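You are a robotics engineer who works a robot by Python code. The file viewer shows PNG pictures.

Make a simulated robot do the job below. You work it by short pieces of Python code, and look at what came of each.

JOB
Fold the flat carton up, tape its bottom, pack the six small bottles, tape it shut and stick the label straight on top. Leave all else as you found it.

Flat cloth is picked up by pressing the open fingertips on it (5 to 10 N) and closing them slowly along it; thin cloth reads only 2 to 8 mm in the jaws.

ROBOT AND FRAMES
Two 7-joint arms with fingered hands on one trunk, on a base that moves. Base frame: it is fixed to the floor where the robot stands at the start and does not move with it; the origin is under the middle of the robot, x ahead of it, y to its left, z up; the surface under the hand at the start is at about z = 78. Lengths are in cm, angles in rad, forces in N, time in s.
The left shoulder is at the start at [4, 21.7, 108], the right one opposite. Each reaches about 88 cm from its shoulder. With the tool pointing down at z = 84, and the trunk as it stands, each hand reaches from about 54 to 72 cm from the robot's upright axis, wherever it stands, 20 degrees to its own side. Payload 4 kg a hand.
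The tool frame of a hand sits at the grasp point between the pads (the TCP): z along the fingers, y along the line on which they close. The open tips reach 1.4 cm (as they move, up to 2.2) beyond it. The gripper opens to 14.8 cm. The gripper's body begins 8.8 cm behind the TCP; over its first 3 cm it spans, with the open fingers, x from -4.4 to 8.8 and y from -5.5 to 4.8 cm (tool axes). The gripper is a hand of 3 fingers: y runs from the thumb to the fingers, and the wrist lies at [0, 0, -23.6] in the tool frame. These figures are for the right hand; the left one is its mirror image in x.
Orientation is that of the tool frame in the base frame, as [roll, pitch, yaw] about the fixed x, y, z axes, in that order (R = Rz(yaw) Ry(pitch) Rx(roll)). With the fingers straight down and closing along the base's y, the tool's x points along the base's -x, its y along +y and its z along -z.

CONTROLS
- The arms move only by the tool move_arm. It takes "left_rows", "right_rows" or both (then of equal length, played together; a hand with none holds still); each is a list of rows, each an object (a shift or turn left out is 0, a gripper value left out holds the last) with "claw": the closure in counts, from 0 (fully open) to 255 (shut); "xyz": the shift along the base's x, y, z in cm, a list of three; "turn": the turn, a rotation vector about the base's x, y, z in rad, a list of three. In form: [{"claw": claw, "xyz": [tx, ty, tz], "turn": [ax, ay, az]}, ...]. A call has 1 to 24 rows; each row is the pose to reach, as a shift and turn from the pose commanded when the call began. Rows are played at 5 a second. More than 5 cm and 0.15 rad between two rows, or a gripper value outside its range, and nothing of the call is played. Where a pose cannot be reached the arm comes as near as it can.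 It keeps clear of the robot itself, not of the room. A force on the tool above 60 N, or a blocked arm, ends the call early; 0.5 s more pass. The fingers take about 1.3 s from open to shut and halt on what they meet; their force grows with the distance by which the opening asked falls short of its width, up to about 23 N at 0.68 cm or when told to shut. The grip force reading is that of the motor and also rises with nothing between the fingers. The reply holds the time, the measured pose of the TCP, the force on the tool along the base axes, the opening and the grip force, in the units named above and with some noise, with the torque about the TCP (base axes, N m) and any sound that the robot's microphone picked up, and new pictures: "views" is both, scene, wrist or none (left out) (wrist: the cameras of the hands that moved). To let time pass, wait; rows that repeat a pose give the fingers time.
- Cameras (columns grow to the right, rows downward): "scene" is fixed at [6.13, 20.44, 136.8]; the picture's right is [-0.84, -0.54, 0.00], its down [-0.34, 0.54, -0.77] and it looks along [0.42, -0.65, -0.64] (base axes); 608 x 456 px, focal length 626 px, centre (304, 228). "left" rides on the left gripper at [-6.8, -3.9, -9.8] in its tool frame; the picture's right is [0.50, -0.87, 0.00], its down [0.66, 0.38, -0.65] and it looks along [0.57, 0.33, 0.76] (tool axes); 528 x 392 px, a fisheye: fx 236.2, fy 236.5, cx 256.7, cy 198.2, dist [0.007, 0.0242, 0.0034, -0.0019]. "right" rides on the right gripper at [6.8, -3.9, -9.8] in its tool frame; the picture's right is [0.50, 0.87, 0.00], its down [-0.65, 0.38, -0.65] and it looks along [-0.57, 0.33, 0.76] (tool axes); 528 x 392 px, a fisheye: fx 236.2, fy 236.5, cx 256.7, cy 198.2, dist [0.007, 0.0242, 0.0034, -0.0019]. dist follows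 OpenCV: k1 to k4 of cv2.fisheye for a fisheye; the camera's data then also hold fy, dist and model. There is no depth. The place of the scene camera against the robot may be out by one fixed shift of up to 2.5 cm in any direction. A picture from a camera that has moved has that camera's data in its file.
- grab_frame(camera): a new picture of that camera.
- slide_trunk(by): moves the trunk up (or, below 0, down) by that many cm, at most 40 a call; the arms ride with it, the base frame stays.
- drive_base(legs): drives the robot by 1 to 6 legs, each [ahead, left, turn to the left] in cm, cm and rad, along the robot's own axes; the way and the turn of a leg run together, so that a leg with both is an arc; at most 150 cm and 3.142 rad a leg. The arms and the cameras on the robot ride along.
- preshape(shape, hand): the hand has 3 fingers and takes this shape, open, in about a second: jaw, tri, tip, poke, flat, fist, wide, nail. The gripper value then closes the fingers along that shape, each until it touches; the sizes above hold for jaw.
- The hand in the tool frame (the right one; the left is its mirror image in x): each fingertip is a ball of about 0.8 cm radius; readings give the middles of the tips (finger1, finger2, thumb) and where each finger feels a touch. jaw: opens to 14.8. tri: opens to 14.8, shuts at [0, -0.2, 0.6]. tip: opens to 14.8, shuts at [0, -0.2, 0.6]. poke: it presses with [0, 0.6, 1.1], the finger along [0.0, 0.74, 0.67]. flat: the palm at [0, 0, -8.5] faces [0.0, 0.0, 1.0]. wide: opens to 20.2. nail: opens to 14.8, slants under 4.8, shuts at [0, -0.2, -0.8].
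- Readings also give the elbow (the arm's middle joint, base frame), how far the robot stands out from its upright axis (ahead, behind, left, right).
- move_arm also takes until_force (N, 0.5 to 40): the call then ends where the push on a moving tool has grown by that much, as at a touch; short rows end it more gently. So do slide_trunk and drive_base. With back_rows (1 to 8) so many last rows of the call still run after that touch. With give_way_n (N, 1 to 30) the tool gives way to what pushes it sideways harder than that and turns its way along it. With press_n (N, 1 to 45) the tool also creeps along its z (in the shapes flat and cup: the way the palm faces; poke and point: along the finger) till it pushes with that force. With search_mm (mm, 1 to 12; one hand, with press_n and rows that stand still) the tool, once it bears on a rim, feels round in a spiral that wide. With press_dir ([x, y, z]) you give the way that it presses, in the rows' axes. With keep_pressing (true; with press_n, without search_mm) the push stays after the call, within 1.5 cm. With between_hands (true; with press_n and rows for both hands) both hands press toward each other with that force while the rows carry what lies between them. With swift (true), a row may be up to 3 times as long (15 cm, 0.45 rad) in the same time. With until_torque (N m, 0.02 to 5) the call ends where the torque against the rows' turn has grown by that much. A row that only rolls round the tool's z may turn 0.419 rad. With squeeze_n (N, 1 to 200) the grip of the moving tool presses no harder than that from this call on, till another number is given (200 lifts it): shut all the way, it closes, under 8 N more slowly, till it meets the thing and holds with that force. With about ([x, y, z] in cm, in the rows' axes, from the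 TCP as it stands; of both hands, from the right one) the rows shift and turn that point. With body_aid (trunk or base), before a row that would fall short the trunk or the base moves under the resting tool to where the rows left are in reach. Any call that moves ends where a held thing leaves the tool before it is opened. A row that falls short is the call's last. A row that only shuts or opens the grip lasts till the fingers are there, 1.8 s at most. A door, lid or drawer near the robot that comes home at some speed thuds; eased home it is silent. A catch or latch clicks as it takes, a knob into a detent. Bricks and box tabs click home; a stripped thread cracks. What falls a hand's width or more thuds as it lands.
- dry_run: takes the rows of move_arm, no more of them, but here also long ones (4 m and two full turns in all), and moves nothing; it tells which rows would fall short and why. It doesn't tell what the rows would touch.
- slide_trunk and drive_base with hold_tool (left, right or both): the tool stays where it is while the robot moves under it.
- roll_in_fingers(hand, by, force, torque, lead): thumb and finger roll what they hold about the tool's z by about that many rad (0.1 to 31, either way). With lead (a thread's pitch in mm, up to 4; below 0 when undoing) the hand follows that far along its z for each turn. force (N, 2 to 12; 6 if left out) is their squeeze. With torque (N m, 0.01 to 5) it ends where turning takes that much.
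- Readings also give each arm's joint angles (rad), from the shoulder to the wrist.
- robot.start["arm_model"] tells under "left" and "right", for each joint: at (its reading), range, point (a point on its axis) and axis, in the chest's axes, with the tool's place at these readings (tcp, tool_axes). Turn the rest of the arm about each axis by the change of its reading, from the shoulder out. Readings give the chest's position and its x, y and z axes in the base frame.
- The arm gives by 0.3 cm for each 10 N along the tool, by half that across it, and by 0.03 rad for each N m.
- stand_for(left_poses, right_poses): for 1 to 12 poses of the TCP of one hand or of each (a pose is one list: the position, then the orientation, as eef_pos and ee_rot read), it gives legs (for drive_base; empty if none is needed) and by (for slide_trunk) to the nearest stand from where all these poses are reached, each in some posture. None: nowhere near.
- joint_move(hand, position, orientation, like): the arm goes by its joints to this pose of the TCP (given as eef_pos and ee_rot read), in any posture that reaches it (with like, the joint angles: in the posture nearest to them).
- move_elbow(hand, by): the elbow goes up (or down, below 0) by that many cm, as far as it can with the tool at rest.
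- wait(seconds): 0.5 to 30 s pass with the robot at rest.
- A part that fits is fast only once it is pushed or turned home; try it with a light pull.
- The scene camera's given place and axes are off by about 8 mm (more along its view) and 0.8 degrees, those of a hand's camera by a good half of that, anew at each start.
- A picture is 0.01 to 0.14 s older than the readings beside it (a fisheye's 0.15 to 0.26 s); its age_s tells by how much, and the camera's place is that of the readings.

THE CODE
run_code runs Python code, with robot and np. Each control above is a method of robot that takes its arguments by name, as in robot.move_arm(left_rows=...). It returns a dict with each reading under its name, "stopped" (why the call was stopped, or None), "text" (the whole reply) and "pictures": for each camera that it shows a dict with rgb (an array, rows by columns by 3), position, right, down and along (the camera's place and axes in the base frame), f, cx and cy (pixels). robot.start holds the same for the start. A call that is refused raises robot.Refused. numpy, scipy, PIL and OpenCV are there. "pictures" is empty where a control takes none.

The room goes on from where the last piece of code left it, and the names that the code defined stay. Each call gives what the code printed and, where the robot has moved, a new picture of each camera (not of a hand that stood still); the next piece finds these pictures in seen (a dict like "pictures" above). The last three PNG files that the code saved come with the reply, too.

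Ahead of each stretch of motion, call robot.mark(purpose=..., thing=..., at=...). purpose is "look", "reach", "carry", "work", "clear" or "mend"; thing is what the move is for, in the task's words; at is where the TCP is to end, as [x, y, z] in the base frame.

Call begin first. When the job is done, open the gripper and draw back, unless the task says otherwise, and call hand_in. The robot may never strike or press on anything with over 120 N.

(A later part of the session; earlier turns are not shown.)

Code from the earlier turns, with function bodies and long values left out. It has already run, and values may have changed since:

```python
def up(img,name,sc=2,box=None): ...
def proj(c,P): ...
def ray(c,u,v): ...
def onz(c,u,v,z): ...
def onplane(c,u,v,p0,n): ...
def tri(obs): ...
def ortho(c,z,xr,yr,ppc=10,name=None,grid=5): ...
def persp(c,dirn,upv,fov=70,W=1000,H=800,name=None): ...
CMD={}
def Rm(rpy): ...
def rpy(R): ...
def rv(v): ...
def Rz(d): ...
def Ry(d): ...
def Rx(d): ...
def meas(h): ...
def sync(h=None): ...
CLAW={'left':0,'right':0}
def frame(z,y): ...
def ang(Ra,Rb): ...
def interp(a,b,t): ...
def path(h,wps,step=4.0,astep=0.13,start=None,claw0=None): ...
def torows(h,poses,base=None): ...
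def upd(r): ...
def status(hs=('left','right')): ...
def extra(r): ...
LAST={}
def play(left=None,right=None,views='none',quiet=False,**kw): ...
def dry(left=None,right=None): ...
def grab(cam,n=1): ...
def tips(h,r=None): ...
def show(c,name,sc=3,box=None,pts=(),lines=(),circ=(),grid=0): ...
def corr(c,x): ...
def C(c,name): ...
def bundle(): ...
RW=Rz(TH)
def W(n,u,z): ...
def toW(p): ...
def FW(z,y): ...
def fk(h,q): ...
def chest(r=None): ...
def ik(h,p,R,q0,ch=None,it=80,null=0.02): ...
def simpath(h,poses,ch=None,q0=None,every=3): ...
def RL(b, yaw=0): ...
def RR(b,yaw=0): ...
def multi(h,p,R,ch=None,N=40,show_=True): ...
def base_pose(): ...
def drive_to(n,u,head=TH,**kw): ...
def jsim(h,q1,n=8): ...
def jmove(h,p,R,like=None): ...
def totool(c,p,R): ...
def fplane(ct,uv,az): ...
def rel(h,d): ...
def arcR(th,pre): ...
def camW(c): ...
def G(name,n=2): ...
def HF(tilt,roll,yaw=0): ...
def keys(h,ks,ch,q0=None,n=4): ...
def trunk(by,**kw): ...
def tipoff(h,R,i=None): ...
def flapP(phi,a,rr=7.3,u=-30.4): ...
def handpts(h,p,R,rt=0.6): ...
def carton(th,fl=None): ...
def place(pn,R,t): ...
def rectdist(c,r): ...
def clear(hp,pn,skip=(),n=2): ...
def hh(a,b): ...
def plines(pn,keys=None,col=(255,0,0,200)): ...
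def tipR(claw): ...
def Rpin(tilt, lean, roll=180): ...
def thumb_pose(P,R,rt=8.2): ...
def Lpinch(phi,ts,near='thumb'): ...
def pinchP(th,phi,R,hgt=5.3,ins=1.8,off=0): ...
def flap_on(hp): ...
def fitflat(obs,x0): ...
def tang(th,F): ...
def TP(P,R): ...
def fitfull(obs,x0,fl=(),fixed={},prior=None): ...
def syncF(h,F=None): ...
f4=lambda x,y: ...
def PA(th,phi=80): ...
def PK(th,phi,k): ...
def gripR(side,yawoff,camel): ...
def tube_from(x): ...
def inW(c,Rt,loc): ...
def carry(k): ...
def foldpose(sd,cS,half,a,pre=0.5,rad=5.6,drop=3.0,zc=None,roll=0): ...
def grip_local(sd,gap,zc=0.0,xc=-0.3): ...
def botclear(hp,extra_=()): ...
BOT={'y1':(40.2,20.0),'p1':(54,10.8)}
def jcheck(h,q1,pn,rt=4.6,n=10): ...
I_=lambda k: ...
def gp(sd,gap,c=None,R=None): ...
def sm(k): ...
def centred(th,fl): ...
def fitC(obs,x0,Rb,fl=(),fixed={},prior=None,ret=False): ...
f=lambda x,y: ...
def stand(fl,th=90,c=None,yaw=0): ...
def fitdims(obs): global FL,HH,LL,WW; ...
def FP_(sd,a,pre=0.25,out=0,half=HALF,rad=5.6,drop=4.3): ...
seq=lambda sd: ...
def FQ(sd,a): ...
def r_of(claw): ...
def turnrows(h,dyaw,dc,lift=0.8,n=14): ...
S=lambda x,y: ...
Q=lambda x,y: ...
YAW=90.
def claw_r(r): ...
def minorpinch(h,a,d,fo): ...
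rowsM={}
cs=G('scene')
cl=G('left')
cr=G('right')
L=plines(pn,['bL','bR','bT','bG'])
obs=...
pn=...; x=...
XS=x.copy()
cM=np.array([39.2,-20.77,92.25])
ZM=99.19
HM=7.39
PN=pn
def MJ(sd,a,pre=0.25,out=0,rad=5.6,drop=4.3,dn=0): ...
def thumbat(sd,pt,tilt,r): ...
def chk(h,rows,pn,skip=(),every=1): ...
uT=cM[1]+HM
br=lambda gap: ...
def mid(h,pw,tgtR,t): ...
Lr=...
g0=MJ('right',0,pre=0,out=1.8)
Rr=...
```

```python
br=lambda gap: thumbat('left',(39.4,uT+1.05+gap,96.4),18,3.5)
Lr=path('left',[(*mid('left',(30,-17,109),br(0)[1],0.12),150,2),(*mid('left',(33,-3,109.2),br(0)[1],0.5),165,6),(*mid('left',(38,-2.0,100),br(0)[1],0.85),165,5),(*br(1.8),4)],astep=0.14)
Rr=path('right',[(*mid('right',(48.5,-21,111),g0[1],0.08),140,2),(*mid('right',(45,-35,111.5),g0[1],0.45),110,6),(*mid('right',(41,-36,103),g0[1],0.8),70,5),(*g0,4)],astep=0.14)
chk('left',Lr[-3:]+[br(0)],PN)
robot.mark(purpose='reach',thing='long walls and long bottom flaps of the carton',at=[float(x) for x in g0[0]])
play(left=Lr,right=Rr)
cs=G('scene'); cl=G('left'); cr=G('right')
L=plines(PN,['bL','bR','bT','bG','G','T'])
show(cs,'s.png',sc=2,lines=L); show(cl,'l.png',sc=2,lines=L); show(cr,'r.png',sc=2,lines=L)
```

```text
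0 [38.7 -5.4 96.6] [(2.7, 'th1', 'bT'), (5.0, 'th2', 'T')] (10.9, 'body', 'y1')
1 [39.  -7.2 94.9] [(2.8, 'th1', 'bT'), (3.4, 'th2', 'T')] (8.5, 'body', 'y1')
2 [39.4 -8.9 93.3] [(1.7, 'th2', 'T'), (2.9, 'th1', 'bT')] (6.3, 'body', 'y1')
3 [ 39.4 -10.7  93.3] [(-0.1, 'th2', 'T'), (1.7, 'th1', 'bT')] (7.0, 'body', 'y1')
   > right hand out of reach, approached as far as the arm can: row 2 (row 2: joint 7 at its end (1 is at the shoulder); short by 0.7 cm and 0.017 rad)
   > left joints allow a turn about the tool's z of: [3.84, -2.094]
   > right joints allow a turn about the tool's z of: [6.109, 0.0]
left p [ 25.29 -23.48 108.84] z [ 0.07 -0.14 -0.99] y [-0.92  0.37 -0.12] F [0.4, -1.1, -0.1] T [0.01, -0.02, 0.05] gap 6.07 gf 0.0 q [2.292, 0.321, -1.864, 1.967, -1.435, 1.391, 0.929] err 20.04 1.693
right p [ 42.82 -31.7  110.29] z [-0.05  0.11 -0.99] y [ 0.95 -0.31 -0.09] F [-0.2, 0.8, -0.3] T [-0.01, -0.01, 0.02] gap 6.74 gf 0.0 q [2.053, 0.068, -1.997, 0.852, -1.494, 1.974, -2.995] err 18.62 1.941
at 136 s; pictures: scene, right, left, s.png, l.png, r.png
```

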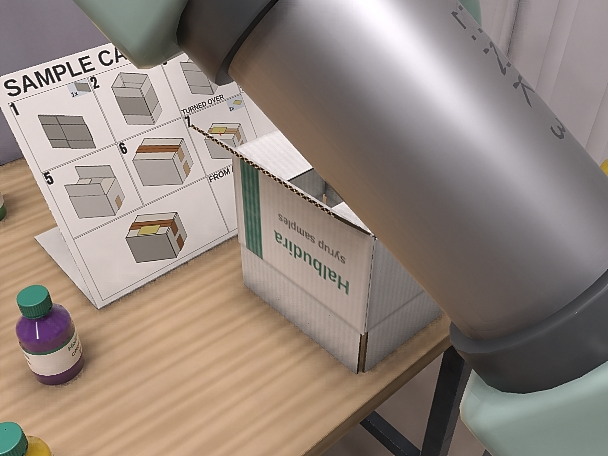

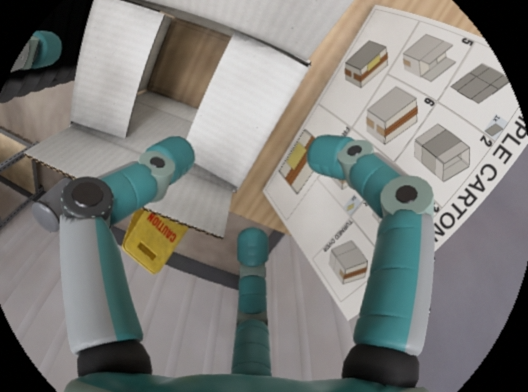

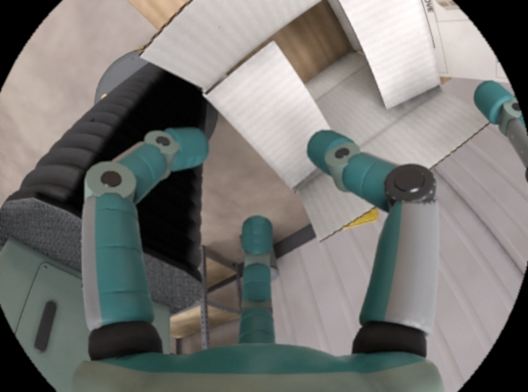

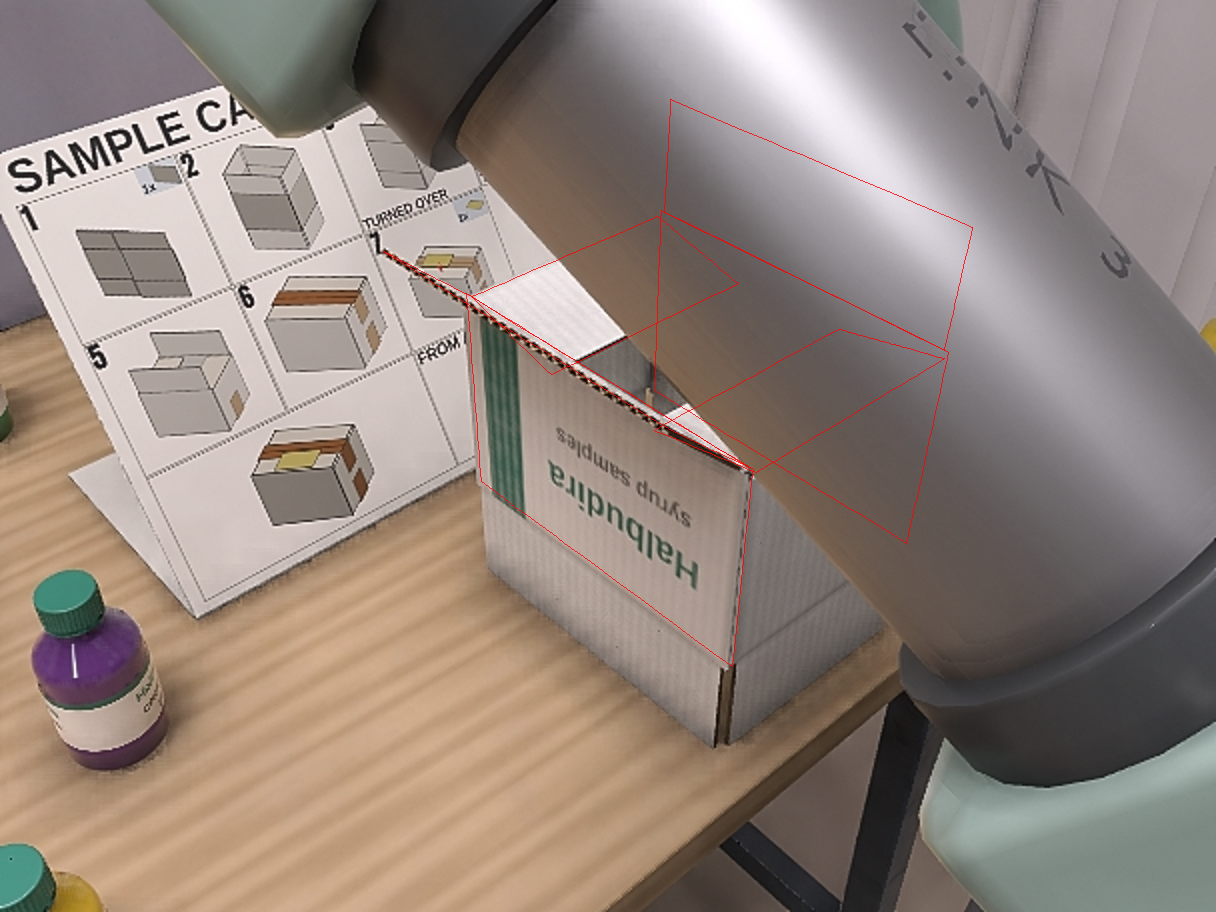

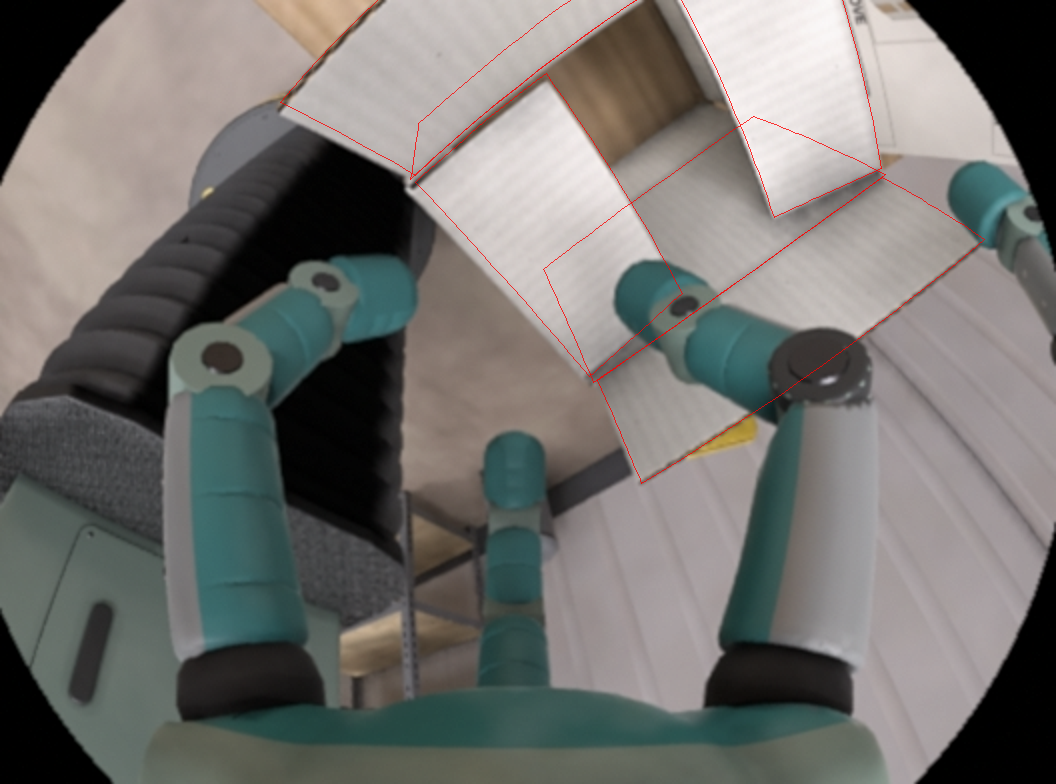

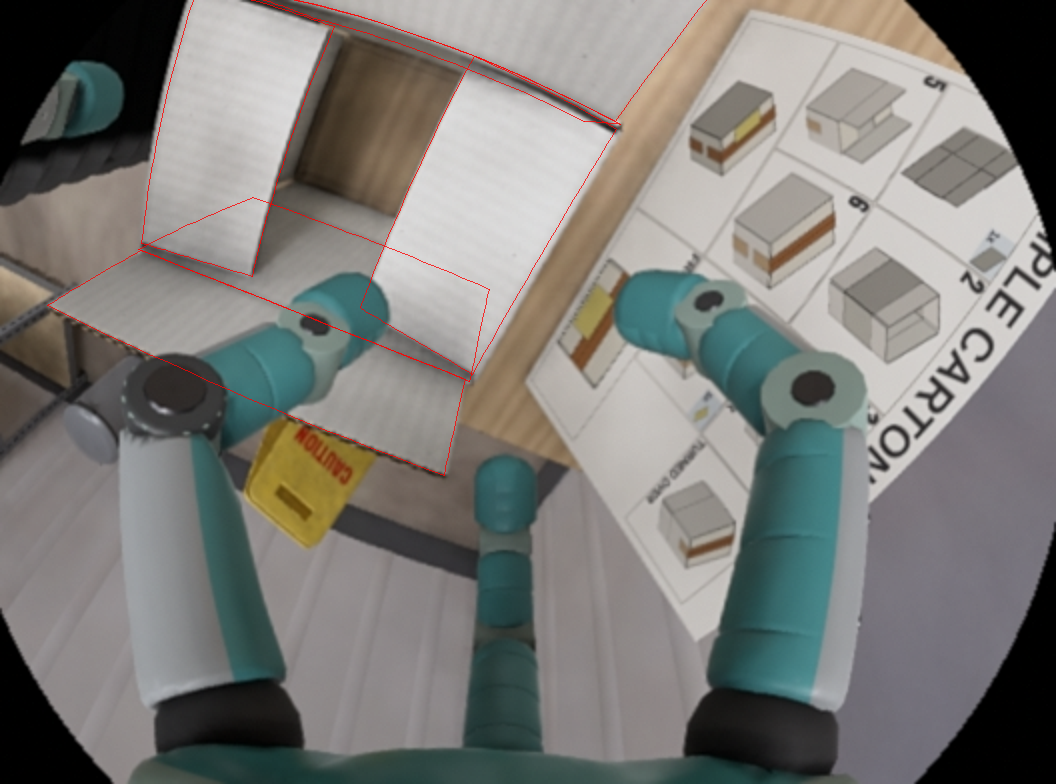

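```python
def play(left=None,right=None,views='none',quiet=False,**kw):
    n=max(len(left or []),len(right or []))
    P={}
    for h,x in (('left',left),('right',right)):
        if x: P[h]=list(x)+[x[-1]]*(n-len(x))
    nch=int(np.ceil(n/24)); sz=int(np.ceil(n/nch)); r=None
    for i in range(0,n,sz):
        a={h+'_rows':torows(h,P[h][i:i+sz]) for h in P}
        last=i+sz>=n
        r=robot.move_arm(**a,views=views if last else 'none',**kw); upd(r); LAST['r']=r
        for h in P:
            q=P[h][min(i+sz,n)-1]; CMD[h]=(q[0],q[1]); CLAW[h]=q[2]
        if not quiet: extra(r)
        short='out of reach' in r['text']
        if r['stopped'] or short:
            print('STOPPED',r['stopped'],'SHORT' if short else '')
            for h in P: sync(h)
            break
    if not quiet: status(list(P))
    return r
print(LAST['r']['stopped']); sync(); CLAW['left']=150; CLAW['right']=140
Lr=path('left',[(*mid('left',(33,-3,109.2),br(0)[1],0.43),165,6),(*mid('left',(38,-2.0,100),br(0)[1],0.83),165,5),(*br(1.8),4)],astep=0.14)
Rr=path('right',[(W(47,-22.5,111),Rz(-7.5)@CMD['right'][1],140,1),(*mid('right',(44,-35,111.5),g0[1],0.42),110,5),(*mid('right',(41,-36,103),g0[1],0.78),70,5),(*g0,4)],astep=0.14)
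print(len(Lr),len(Rr)); chk('right',Rr[:8],PN); d=dry(Lr,Rr)
if 'every row is in reach' in d['text']:
    play(left=Lr,right=Rr)
    cs=G('scene'); cl=G('left'); cr=G('right')
    L=plines(PN,['bL','bR','bT','bG','G','T'])
    show(cs,'s.png',sc=2,lines=L)
```

```text
None
15 16
0 [ 47.  -22.5 111. ] [(2.9, 'fb2', 'bG'), (9.8, 'fb2', 'G')] (34.0, 'fa2', 'p1')
1 [ 46.5 -24.6 111.1] [(2.0, 'fb2', 'bG'), (9.3, 'fb2', 'G')] (35.7, 'fa2', 'p1')
2 [ 46.  -26.7 111.2] [(2.5, 'fb2', 'bG'), (9.3, 'fb2', 'G')] (37.6, 'fa2', 'p1')
3 [ 45.5 -28.7 111.2] [(3.9, 'fb2', 'bG'), (9.6, 'fb2', 'G')] (39.4, 'fa2', 'p1')
4 [ 45.  -30.8 111.3] [(3.4, 'fa2', 'bG'), (10.4, 'fb2', 'G')] (41.3, 'fa2', 'p1')
5 [ 44.5 -32.9 111.4] [(3.8, 'fa2', 'bG'), (10.9, 'fa2', 'G')] (43.3, 'fa2', 'p1')
6 [ 44.  -35.  111.5] [(5.0, 'fa2', 'bG'), (11.4, 'fa2', 'G')] (45.2, 'fa2', 'p1')
7 [ 43.4 -35.2 109.8] [(4.1, 'fa2', 'bG'), (9.9, 'fa2', 'G')] (44.8, 'fa2', 'p1')
every row is in reach
left fingertips at the last pose, as now bent (base frame): [[39.6, -18.2, 91.3], [33.2, -16.7, 91.3], [36.0, -19.2, 96.8]]
right fingertips at the last pose, as now bent (base frame): [[34.6, -39.7, 96.0], [27.7, -38.1, 96.0], [31.2, -38.9, 102.2]]
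   > left joints allow a turn about the tool's z of: [1.396, -5.585]
   > right joints allow a turn about the tool's z of: [5.76, -1.222]
left p [ 36.39 -17.54  93.42] z [-0.21 -0.93 -0.31] y [ 0.06  0.3  -0.95] F [0.0, 0.5, -0.1] T [0.0, 0.01, 0.02] gap 5.31 gf 0.0 q [1.189, 0.897, -1.471, 1.658, -0.764, 0.915, -1.752] err 0.17 0.005
right p [ 31.24 -39.48  98.09] z [0.22 0.97 0.  ] y [-0.  0. -1.] F [-0.5, 0.0, 0.4] T [0.0, -0.01, 0.05] gap 11.3 gf 0.1 q [1.218, 0.967, -1.595, 1.555, -0.297, 1.15, -2.269] err 0.23 0.002
at 140 s; pictures: scene, right, left, s.png
```

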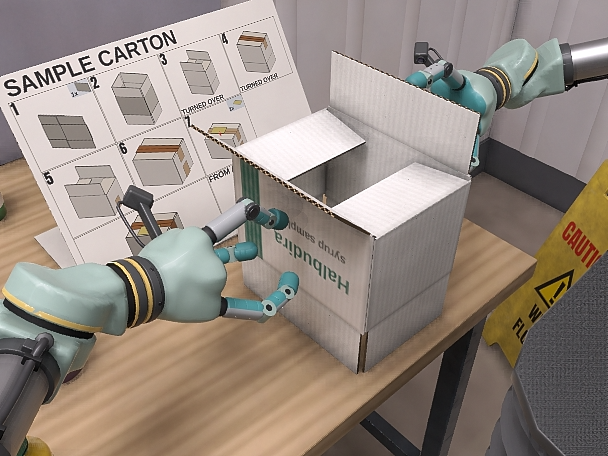

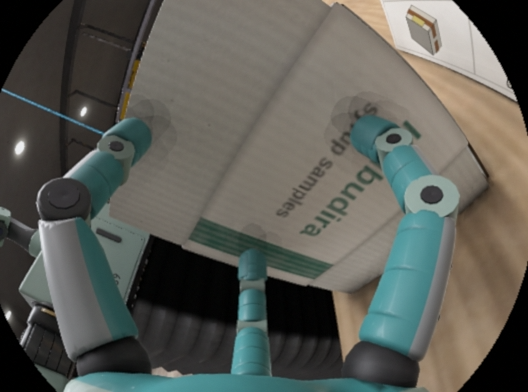

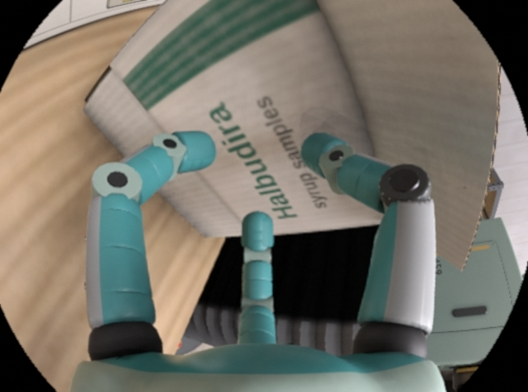

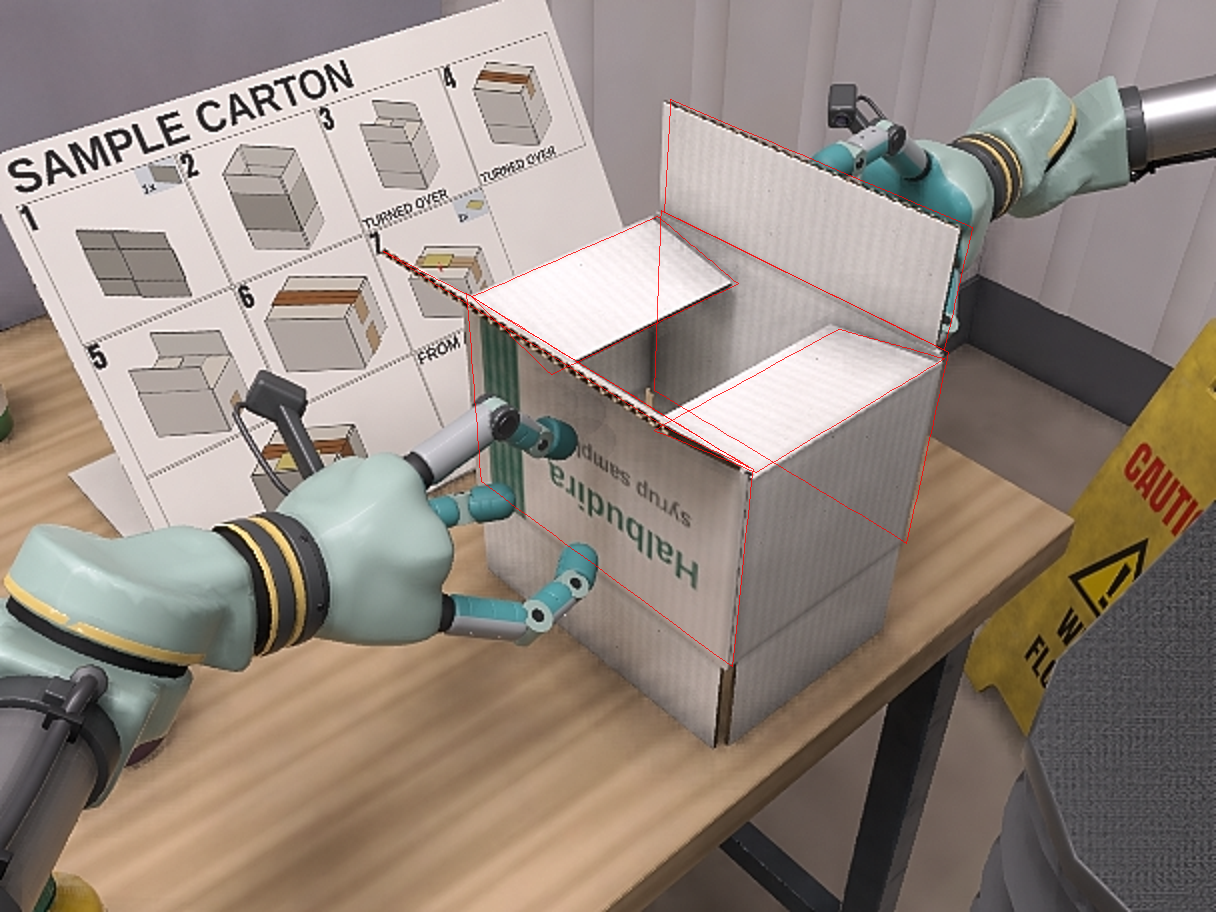

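```python
robot.mark(purpose='work',thing='fold the right long bottom flap',at=[float(x) for x in MJ('right',90,0.35)[0]])
Lr=[br(0.8),br(0.2),br(-0.2),br(-0.4),br(-0.4)]
Rr=[MJ('right',0,0,0.8),MJ('right',0,0,0.2),MJ('right',0,0.15),MJ('right',0,0.35),MJ('right',0,0.35)]
for a in (5,11,17,23,29,35,41,41,41): Lr.append(br(-0.4)); Rr.append(MJ('right',a,0.35))
play(left=Lr,right=Rr)
```

```text
> left_mean force: [2.55, 12.66, 0.06]
   > left_touch: [-, -, [0.17, -3.62, 1.45]]
   > right_mean force: [-3.3, -12.95, 3.36]
   > right_touch: [[5.63, 2.91, 1.6], [-5.69, 2.94, 1.48], [0.02, -6.29, 1.22]]
   > left joints allow a turn about the tool's z of: [1.396, -5.585]
   > right joints allow a turn about the tool's z of: [5.411, -1.396]
left p [ 36.13 -19.06  93.45] z [-0.21 -0.93 -0.3 ] y [ 0.06  0.29 -0.95] F [2.1, 11.1, 0.3] T [-0.36, 0.1, -0.03] gap 5.34 gf 0.0 q [1.192, 0.869, -1.468, 1.672, -0.766, 0.871, -1.71] err 0.67 0.010
right p [ 31.68 -36.61  98.37] z [ 0.22  0.91 -0.35] y [-0.08 -0.35 -0.94] F [-3.1, -11.4, 2.7] T [0.23, -0.07, 0.07] gap 10.59 gf 0.7 q [1.587, 0.948, -1.862, 1.735, -0.499, 0.853, -1.815] err 0.38 0.011
at 143 s; pictures: scene, right, left
```

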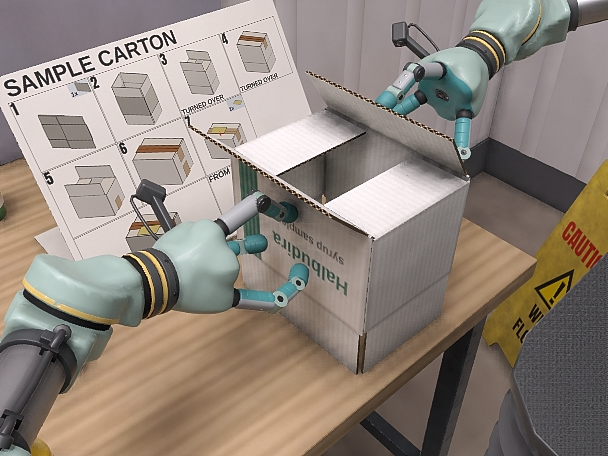

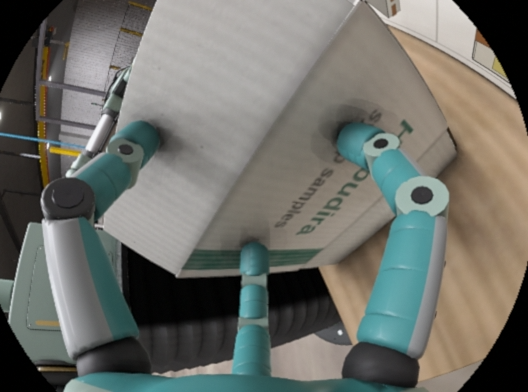

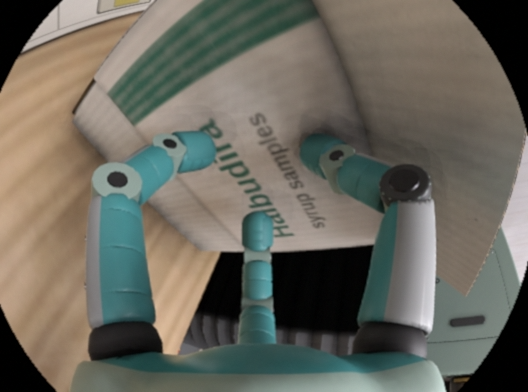

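```python
A=(48,55,62,69,76,82,87,90,92,92,92)
play(left=[br(-0.4)]*len(A),right=[MJ('right',a,0.35) for a in A])
```

```text
> left_mean force: [1.92, 6.79, -1.35]
   > left_touch: [-, -, [0.2, -3.91, 1.49]]
   > right_mean force: [-1.61, -6.98, 3.74]
   > right_touch: [[5.32, 2.95, 1.4], [-5.29, 2.83, 1.51], [0.0, -5.1, 0.93]]
   > left joints allow a turn about the tool's z of: [1.396, -5.585]
   > right joints allow a turn about the tool's z of: [4.538, -1.92]
left p [ 36.05 -19.14  93.31] z [-0.21 -0.93 -0.3 ] y [ 0.06  0.3  -0.95] F [2.6, 6.6, -0.8] T [-0.18, 0.06, 0.04] gap 5.47 gf 0.0 q [1.197, 0.866, -1.473, 1.676, -0.771, 0.864, -1.698] err 0.54 0.007
right p [ 32.05 -35.35  97.25] z [ 0.15  0.61 -0.77] y [-0.17 -0.75 -0.63] F [-2.3, -7.3, 4.7] T [-0.16, 0.02, -0.01] gap 9.93 gf 5.0 q [2.037, 0.695, -2.257, 1.827, -0.852, 0.757, -1.237] err 0.21 0.006
at 146 s; pictures: scene, right
```

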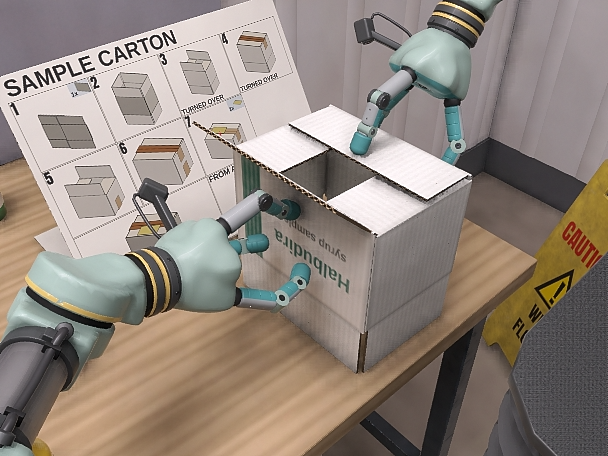

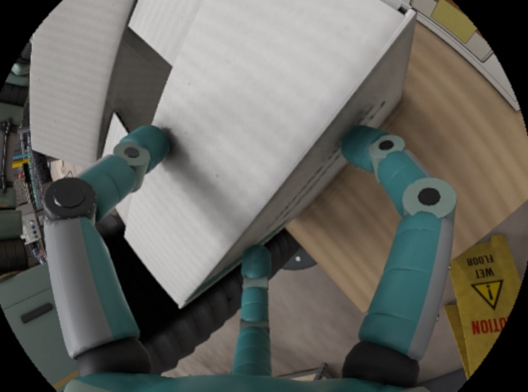

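```python
def flapT(a,gap=0,rad=5.6,r=2.6):
    A=np.radians(a); pt=(39.5,uT-rad*np.sin(A)+(1.05+gap)*np.cos(A),ZM+rad*np.cos(A)+(1.05+gap)*np.sin(A))
    return thumbat('left',pt,float(np.clip(a+18,18,90)),r)
pr=MJ('right',92,0.25); pr=(pr[0]+[0,0,-0.4],pr[1],pr[2])
Lr=[br(-0.4)]*2+path('left',[(*br(0.6),1),(*thumbat('left',(39.4,uT+5.5,98.3),18,3.0),2),(*flapT(-47,1.0),2)])
Rr=path('right',[(*pr,2)])
PN2=place(centred(XS[6],{'bL':-103,'bR':-102,'bT':47,'bG':-90}),Rz(XS[5])@Ry(90),XS[:3])
chk('left',Lr[2:],PN2)
for a in (-47,-20,0,20,45,70,90):
    pn_=place(centred(XS[6],{'bL':-103,'bR':-102,'bT':-a,'bG':-90}),Rz(XS[5])@Ry(90),XS[:3]); k=flapT(a); hp=handpts('left',k[0],k[1],2.6)
    print(a,sorted([(round(float(rectdist(c,pn_['bT'])-rr-0.15),1),nm) for c,rr,nm in hp])[:4],clear(hp,pn_,('bT',),1),botclear(hp),hh(hp,handpts('right',pr[0],pr[1],6.0)))
robot.mark(purpose='reach',thing='left long bottom flap',at=[float(x) for x in Lr[-1][0]])
play(left=Lr,right=Rr)
```

```text
0 [ 39.4 -10.1  93.3] [(0.5, 'th2', 'T'), (2.1, 'th1', 'bT')] (6.8, 'body', 'y1')
1 [39.4 -8.2 94.4] [(2.5, 'th2', 'T'), (2.7, 'th1', 'bT')] (7.3, 'body', 'y1')
2 [39.4 -6.4 95.6] [(3.2, 'th1', 'bT'), (4.4, 'th2', 'T')] (8.2, 'body', 'y1')
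3 [39.4 -6.4 97.4] [(2.0, 'th1', 'bT'), (4.4, 'th2', 'T')] (10.0, 'body', 'y1')
4 [39.5 -6.5 99.2] [(0.8, 'th2', 'bT'), (4.9, 'th2', 'T')] (11.8, 'body', 'y1')
-47 [(-0.2, 'th2'), (-0.1, 'th2'), (-0.1, 'th2'), (0.1, 'th1')] [(4.6, 'th2', 'T')] (12.6, 'body', 'y1') (11.9, 'th2', 'th2')
-20 [(-0.1, 'th2'), (0.3, 'th2'), (0.6, 'th2'), (1.0, 'th1')] [(3.2, 'fa2', 'T')] (14.7, 'body', 'y1') (10.5, 'th2', 'th2')
0 [(-0.1, 'th2'), (0.5, 'th2'), (1.0, 'th2'), (1.1, 'fb2')] [(1.8, 'fa2', 'T')] (15.8, 'body', 'y1') (9.0, 'th2', 'th2')
20 [(-0.1, 'th2'), (0.5, 'th2'), (1.0, 'th2'), (1.1, 'fb2')] [(1.8, 'fa2', 'T')] (22.0, 'fb0', 'p1') (7.3, 'th2', 'th2')
45 [(-0.1, 'th2'), (0.5, 'th2'), (1.1, 'fb2'), (1.1, 'th2')] [(1.8, 'fa2', 'T')] (25.1, 'fb0', 'p1') (4.9, 'th2', 'th2')
70 [(-0.1, 'th2'), (0.5, 'th2'), (1.1, 'th2'), (1.2, 'fa2')] [(1.8, 'fa2', 'T')] (27.3, 'fb1', 'p1') (2.5, 'th2', 'th2')
90 [(-0.1, 'fa2'), (-0.1, 'fb2'), (-0.1, 'th2'), (0.7, 'fa2')] [(0.9, 'fa2', 'T')] (27.1, 'fb1', 'p1') (1.0, 'th2', 'th2')
   > right_touch: [[5.13, 2.5, 1.54], [-5.26, 2.52, 1.52], [0.01, -5.43, 0.98]]
   > left joints allow a turn about the tool's z of: [1.396, -5.411]
   > right joints allow a turn about the tool's z of: [4.538, -1.92]
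left p [ 37.06 -15.02  99.44] z [-0.21 -0.93 -0.31] y [ 0.07  0.3  -0.95] F [-0.4, -0.9, 0.7] T [0.0, 0.0, -0.01] gap 3.64 gf 0.1 q [1.297, 0.965, -1.433, 1.696, -0.791, 1.009, -1.658] err 0.31 0.004
right p [ 32.07 -35.07  96.85] z [ 0.14  0.61 -0.78] y [-0.18 -0.76 -0.63] F [0.4, -1.1, 4.5] T [0.16, -0.02, -0.03] gap 9.53 gf 3.6 q [2.028, 0.689, -2.258, 1.822, -0.852, 0.752, -1.236] err 0.30 0.007
at 148 s; pictures: scene, right, left
```

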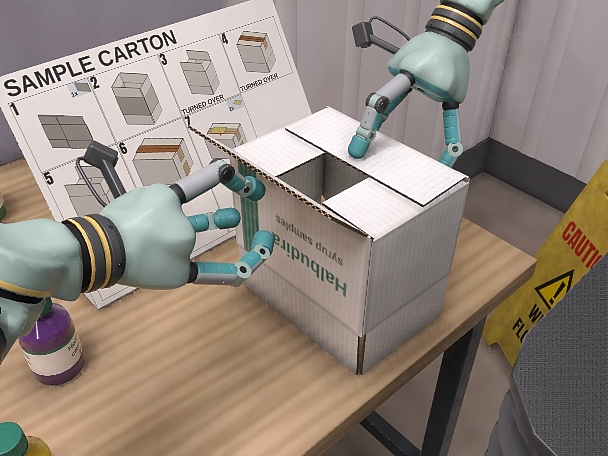

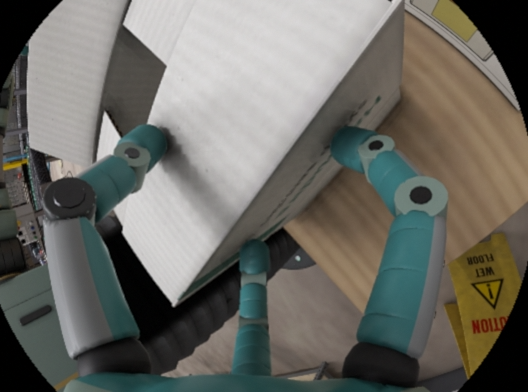

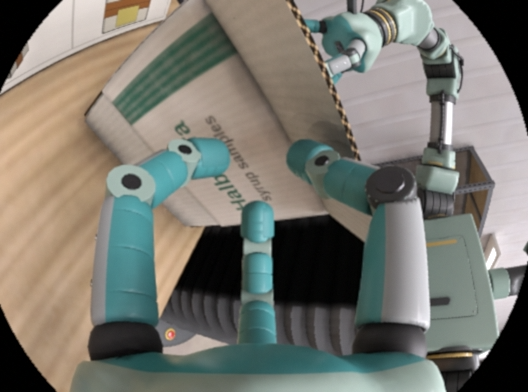

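```python
cs=G('scene',3); cr=G('right',3)
L=[]
for a,col in ((90,(0,0,255,200)),(100,(255,0,0,200))):
    pn_=place(centred(XS[6],{'bL':-103,'bR':-102,'bT':47,'bG':-a}),Rz(XS[5])@Ry(90),XS[:3]+[0,0.3,0]); L+=plines(pn_,['bG'],col)
show(cs,'s.png',sc=5,box=(220,80,490,260),lines=L); show(cr,'r.png',sc=2.4,lines=L)
print(toW(tips('right')).round(2))
```

```text
[[ 43.76 -28.74  94.63]
 [ 34.39 -28.8   94.61]
 [ 39.16 -22.15  99.93]]
at 148 s; pictures: s.png, r.png
```

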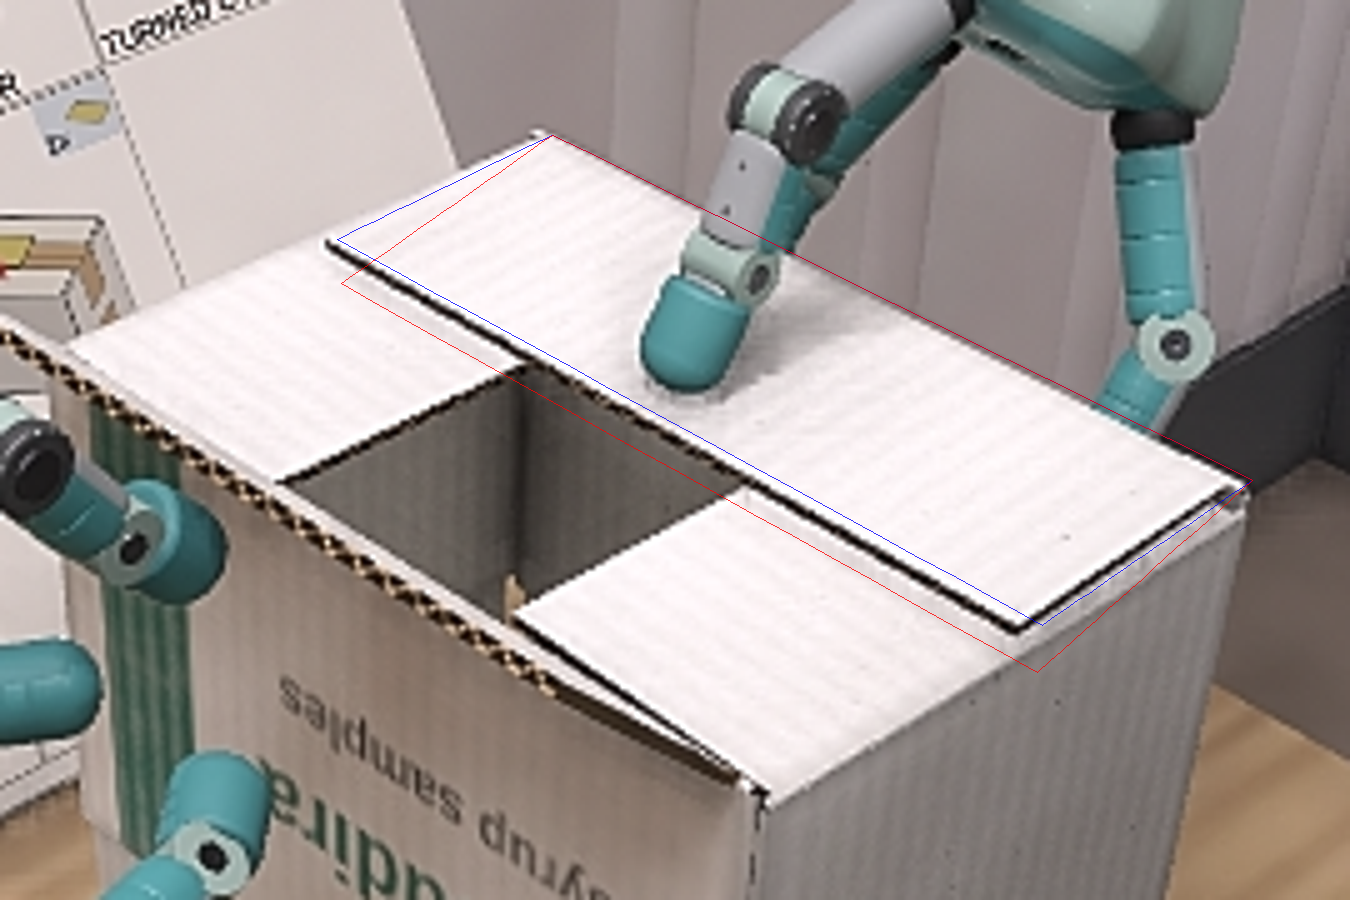

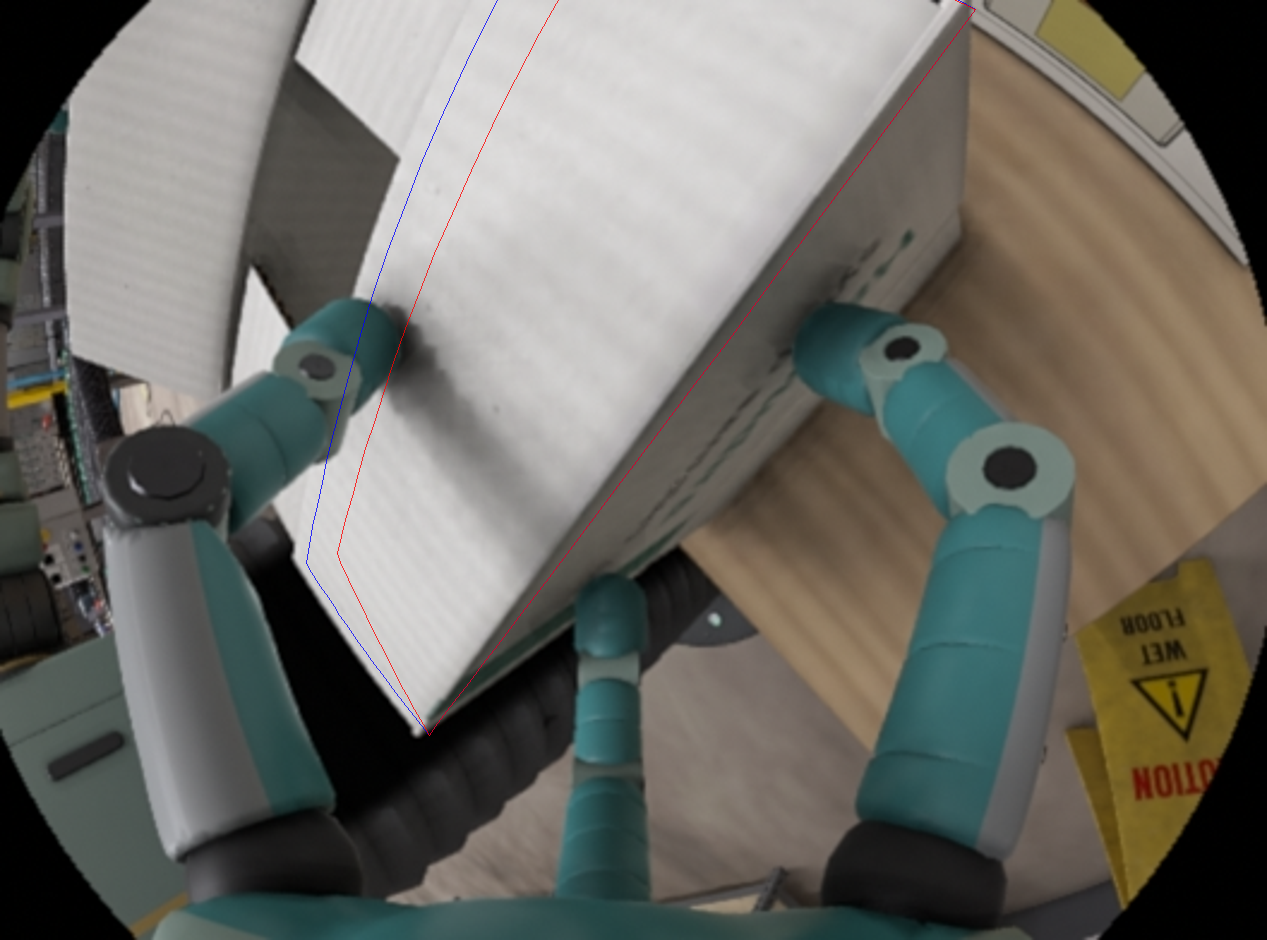

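```python
robot.mark(purpose='work',thing='fold the left long bottom flap',at=[float(x) for x in flapT(90)[0]])
pr2=(pr[0]+[0,0,-0.35],pr[1],pr[2])
Lr=[flapT(-47,0.5),flapT(-47),flapT(-39),flapT(-31),flapT(-23),flapT(-23),flapT(-23)]
play(left=Lr,right=path('right',[(*pr2,2)]))
```

```text
> left_mean force: [0.55, 1.04, -1.67]
   > left_touch: [-, -, [0.22, -2.75, 1.52]]
   > right_mean force: [-0.9, -1.86, 7.61]
   > right_touch: [[4.93, 2.47, 1.54], [-4.92, 2.42, 1.52], [0.0, -5.49, 1.03]]
   > left joints allow a turn about the tool's z of: [1.571, -5.411]
   > right joints allow a turn about the tool's z of: [4.538, -1.92]
left p [ 36.51 -17.36 101.73] z [-0.21 -0.93 -0.31] y [ 0.07  0.3  -0.95] F [0.8, 1.7, -0.8] T [-0.01, 0.01, -0.01] gap 3.62 gf 0.1 q [1.344, 0.935, -1.433, 1.738, -0.805, 0.953, -1.548] err 0.17 0.003
right p [ 32.04 -35.22  96.55] z [ 0.14  0.62 -0.77] y [-0.18 -0.75 -0.64] F [-0.8, -1.7, 7.1] T [0.28, -0.08, 0.03] gap 9.37 gf 1.8 q [2.019, 0.695, -2.253, 1.822, -0.852, 0.749, -1.243] err 0.24 0.014
at 150 s; pictures: scene, left
```

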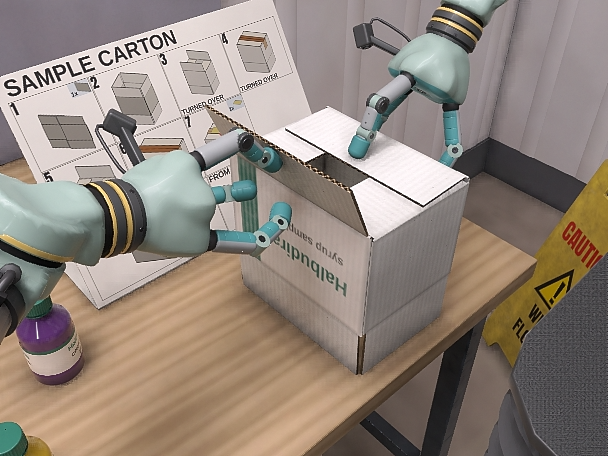

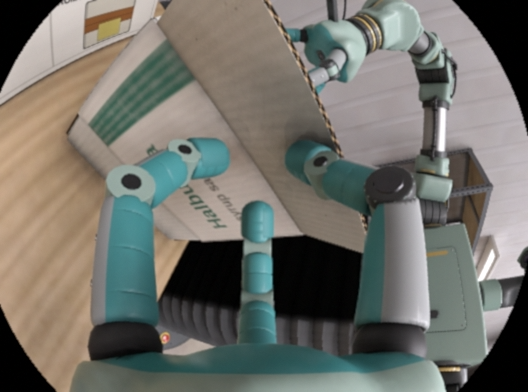

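```python
uT=cM[1]+HM+0.2
pr3=(pr2[0]+[0,0,-0.15],pr[1],pr[2])
A=list(np.arange(-15,86,7.2))+[89,91,91,91]
Lr=[flapT(a,0,5.5) for a in A]
d=dry(Lr,[pr3])
if 'every row is in reach' in d['text']: play(left=Lr,right=[pr3])
```

```text
every row is in reach
left fingertips at the last pose, as now bent (base frame): [[37.3, -23.7, 100.2], [33.0, -22.8, 100.2], [34.3, -27.0, 100.3]]
right fingertips at the last pose, as now bent (base frame): [[36.2, -37.9, 93.9], [27.2, -35.9, 93.9], [33.2, -30.4, 99.3]]
   > left_touch: [-, -, [0.02, -2.7, 1.52]]
   > right_touch: [[5.22, 2.66, 1.52], [-5.27, 2.73, 1.41], [0.02, -5.28, 0.97]]
   > left joints allow a turn about the tool's z of: [2.094, -4.014]
   > right joints allow a turn about the tool's z of: [4.538, -1.92]
   > stopped in row 15 (right hand): the held thing left the tool; the commanded pose is now the measured one
STOPPED stopped in row 15 (right hand): the held thing left the tool; the commanded pose is now the measured one 
left p [ 34.85 -23.98 102.85] z [-0.01 -0.03 -1.  ] y [ 0.23  0.97 -0.04] F [0.5, 1.6, 4.4] T [-0.07, 0.03, 0.01] gap 3.48 gf 0.1 q [2.14, 0.213, -2.058, 1.581, -1.398, 1.461, -0.866] err 0.00 0.000
right p [ 32.11 -35.1   96.84] z [ 0.15  0.63 -0.76] y [-0.18 -0.74 -0.65] F [-1.5, -2.8, 5.5] T [0.18, -0.06, 0.0] gap 9.64 gf 0.0 q [2.014, 0.703, -2.243, 1.822, -0.846, 0.749, -1.248] err 0.00 0.000
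at 154 s; pictures: scene, left
```

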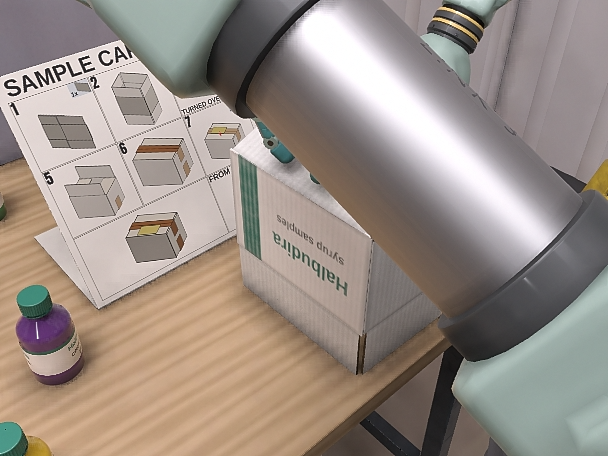

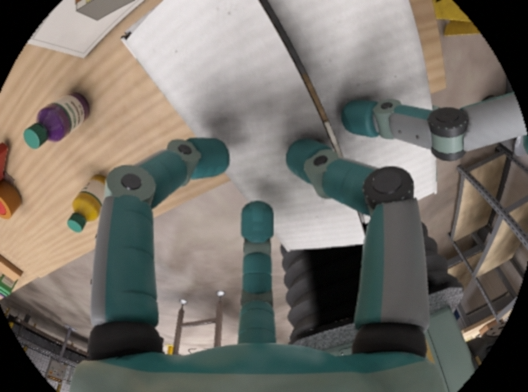

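```python
CLAW['left']=claw_r(2.6)
Lr=path('left',[(*flapT(80,0,5.4),1),(*flapT(87,0,5.4),1),(*flapT(92,0,5.4),1),(*flapT(95,0,5.4),1)]); Lr+=[Lr[-1]]*3
play(left=Lr)
cl=G('left',3); cr=G('right',3)
show(cl,'l.png',sc=2.4,grid=40); show(cr,'r.png',sc=2.4,grid=40)
```

```text
> left_mean force: [-0.51, 0.45, 9.89]
   > left_touch: [[-1.69, 1.38, 1.42], [1.64, 1.35, 1.37], [0.07, -2.65, 1.36]]
   > right_mean force: [-0.65, -1.25, 4.53]
   > right_touch: [[5.31, 2.3, 1.54], [-5.19, 2.33, 1.49], [0.01, -5.26, 1.08]]
   > left joints allow a turn about the tool's z of: [2.094, -4.014]
left p [ 35.03 -24.63 100.82] z [ 0.   -0.01 -1.  ] y [ 0.23  0.97 -0.01] F [-0.1, 0.9, 11.3] T [-0.06, 0.06, 0.0] gap 3.49 gf 0.1 q [2.11, 0.175, -2.075, 1.569, -1.422, 1.445, -0.838] err 0.49 0.008
at 156 s; pictures: scene, left, l.png, r.png
```

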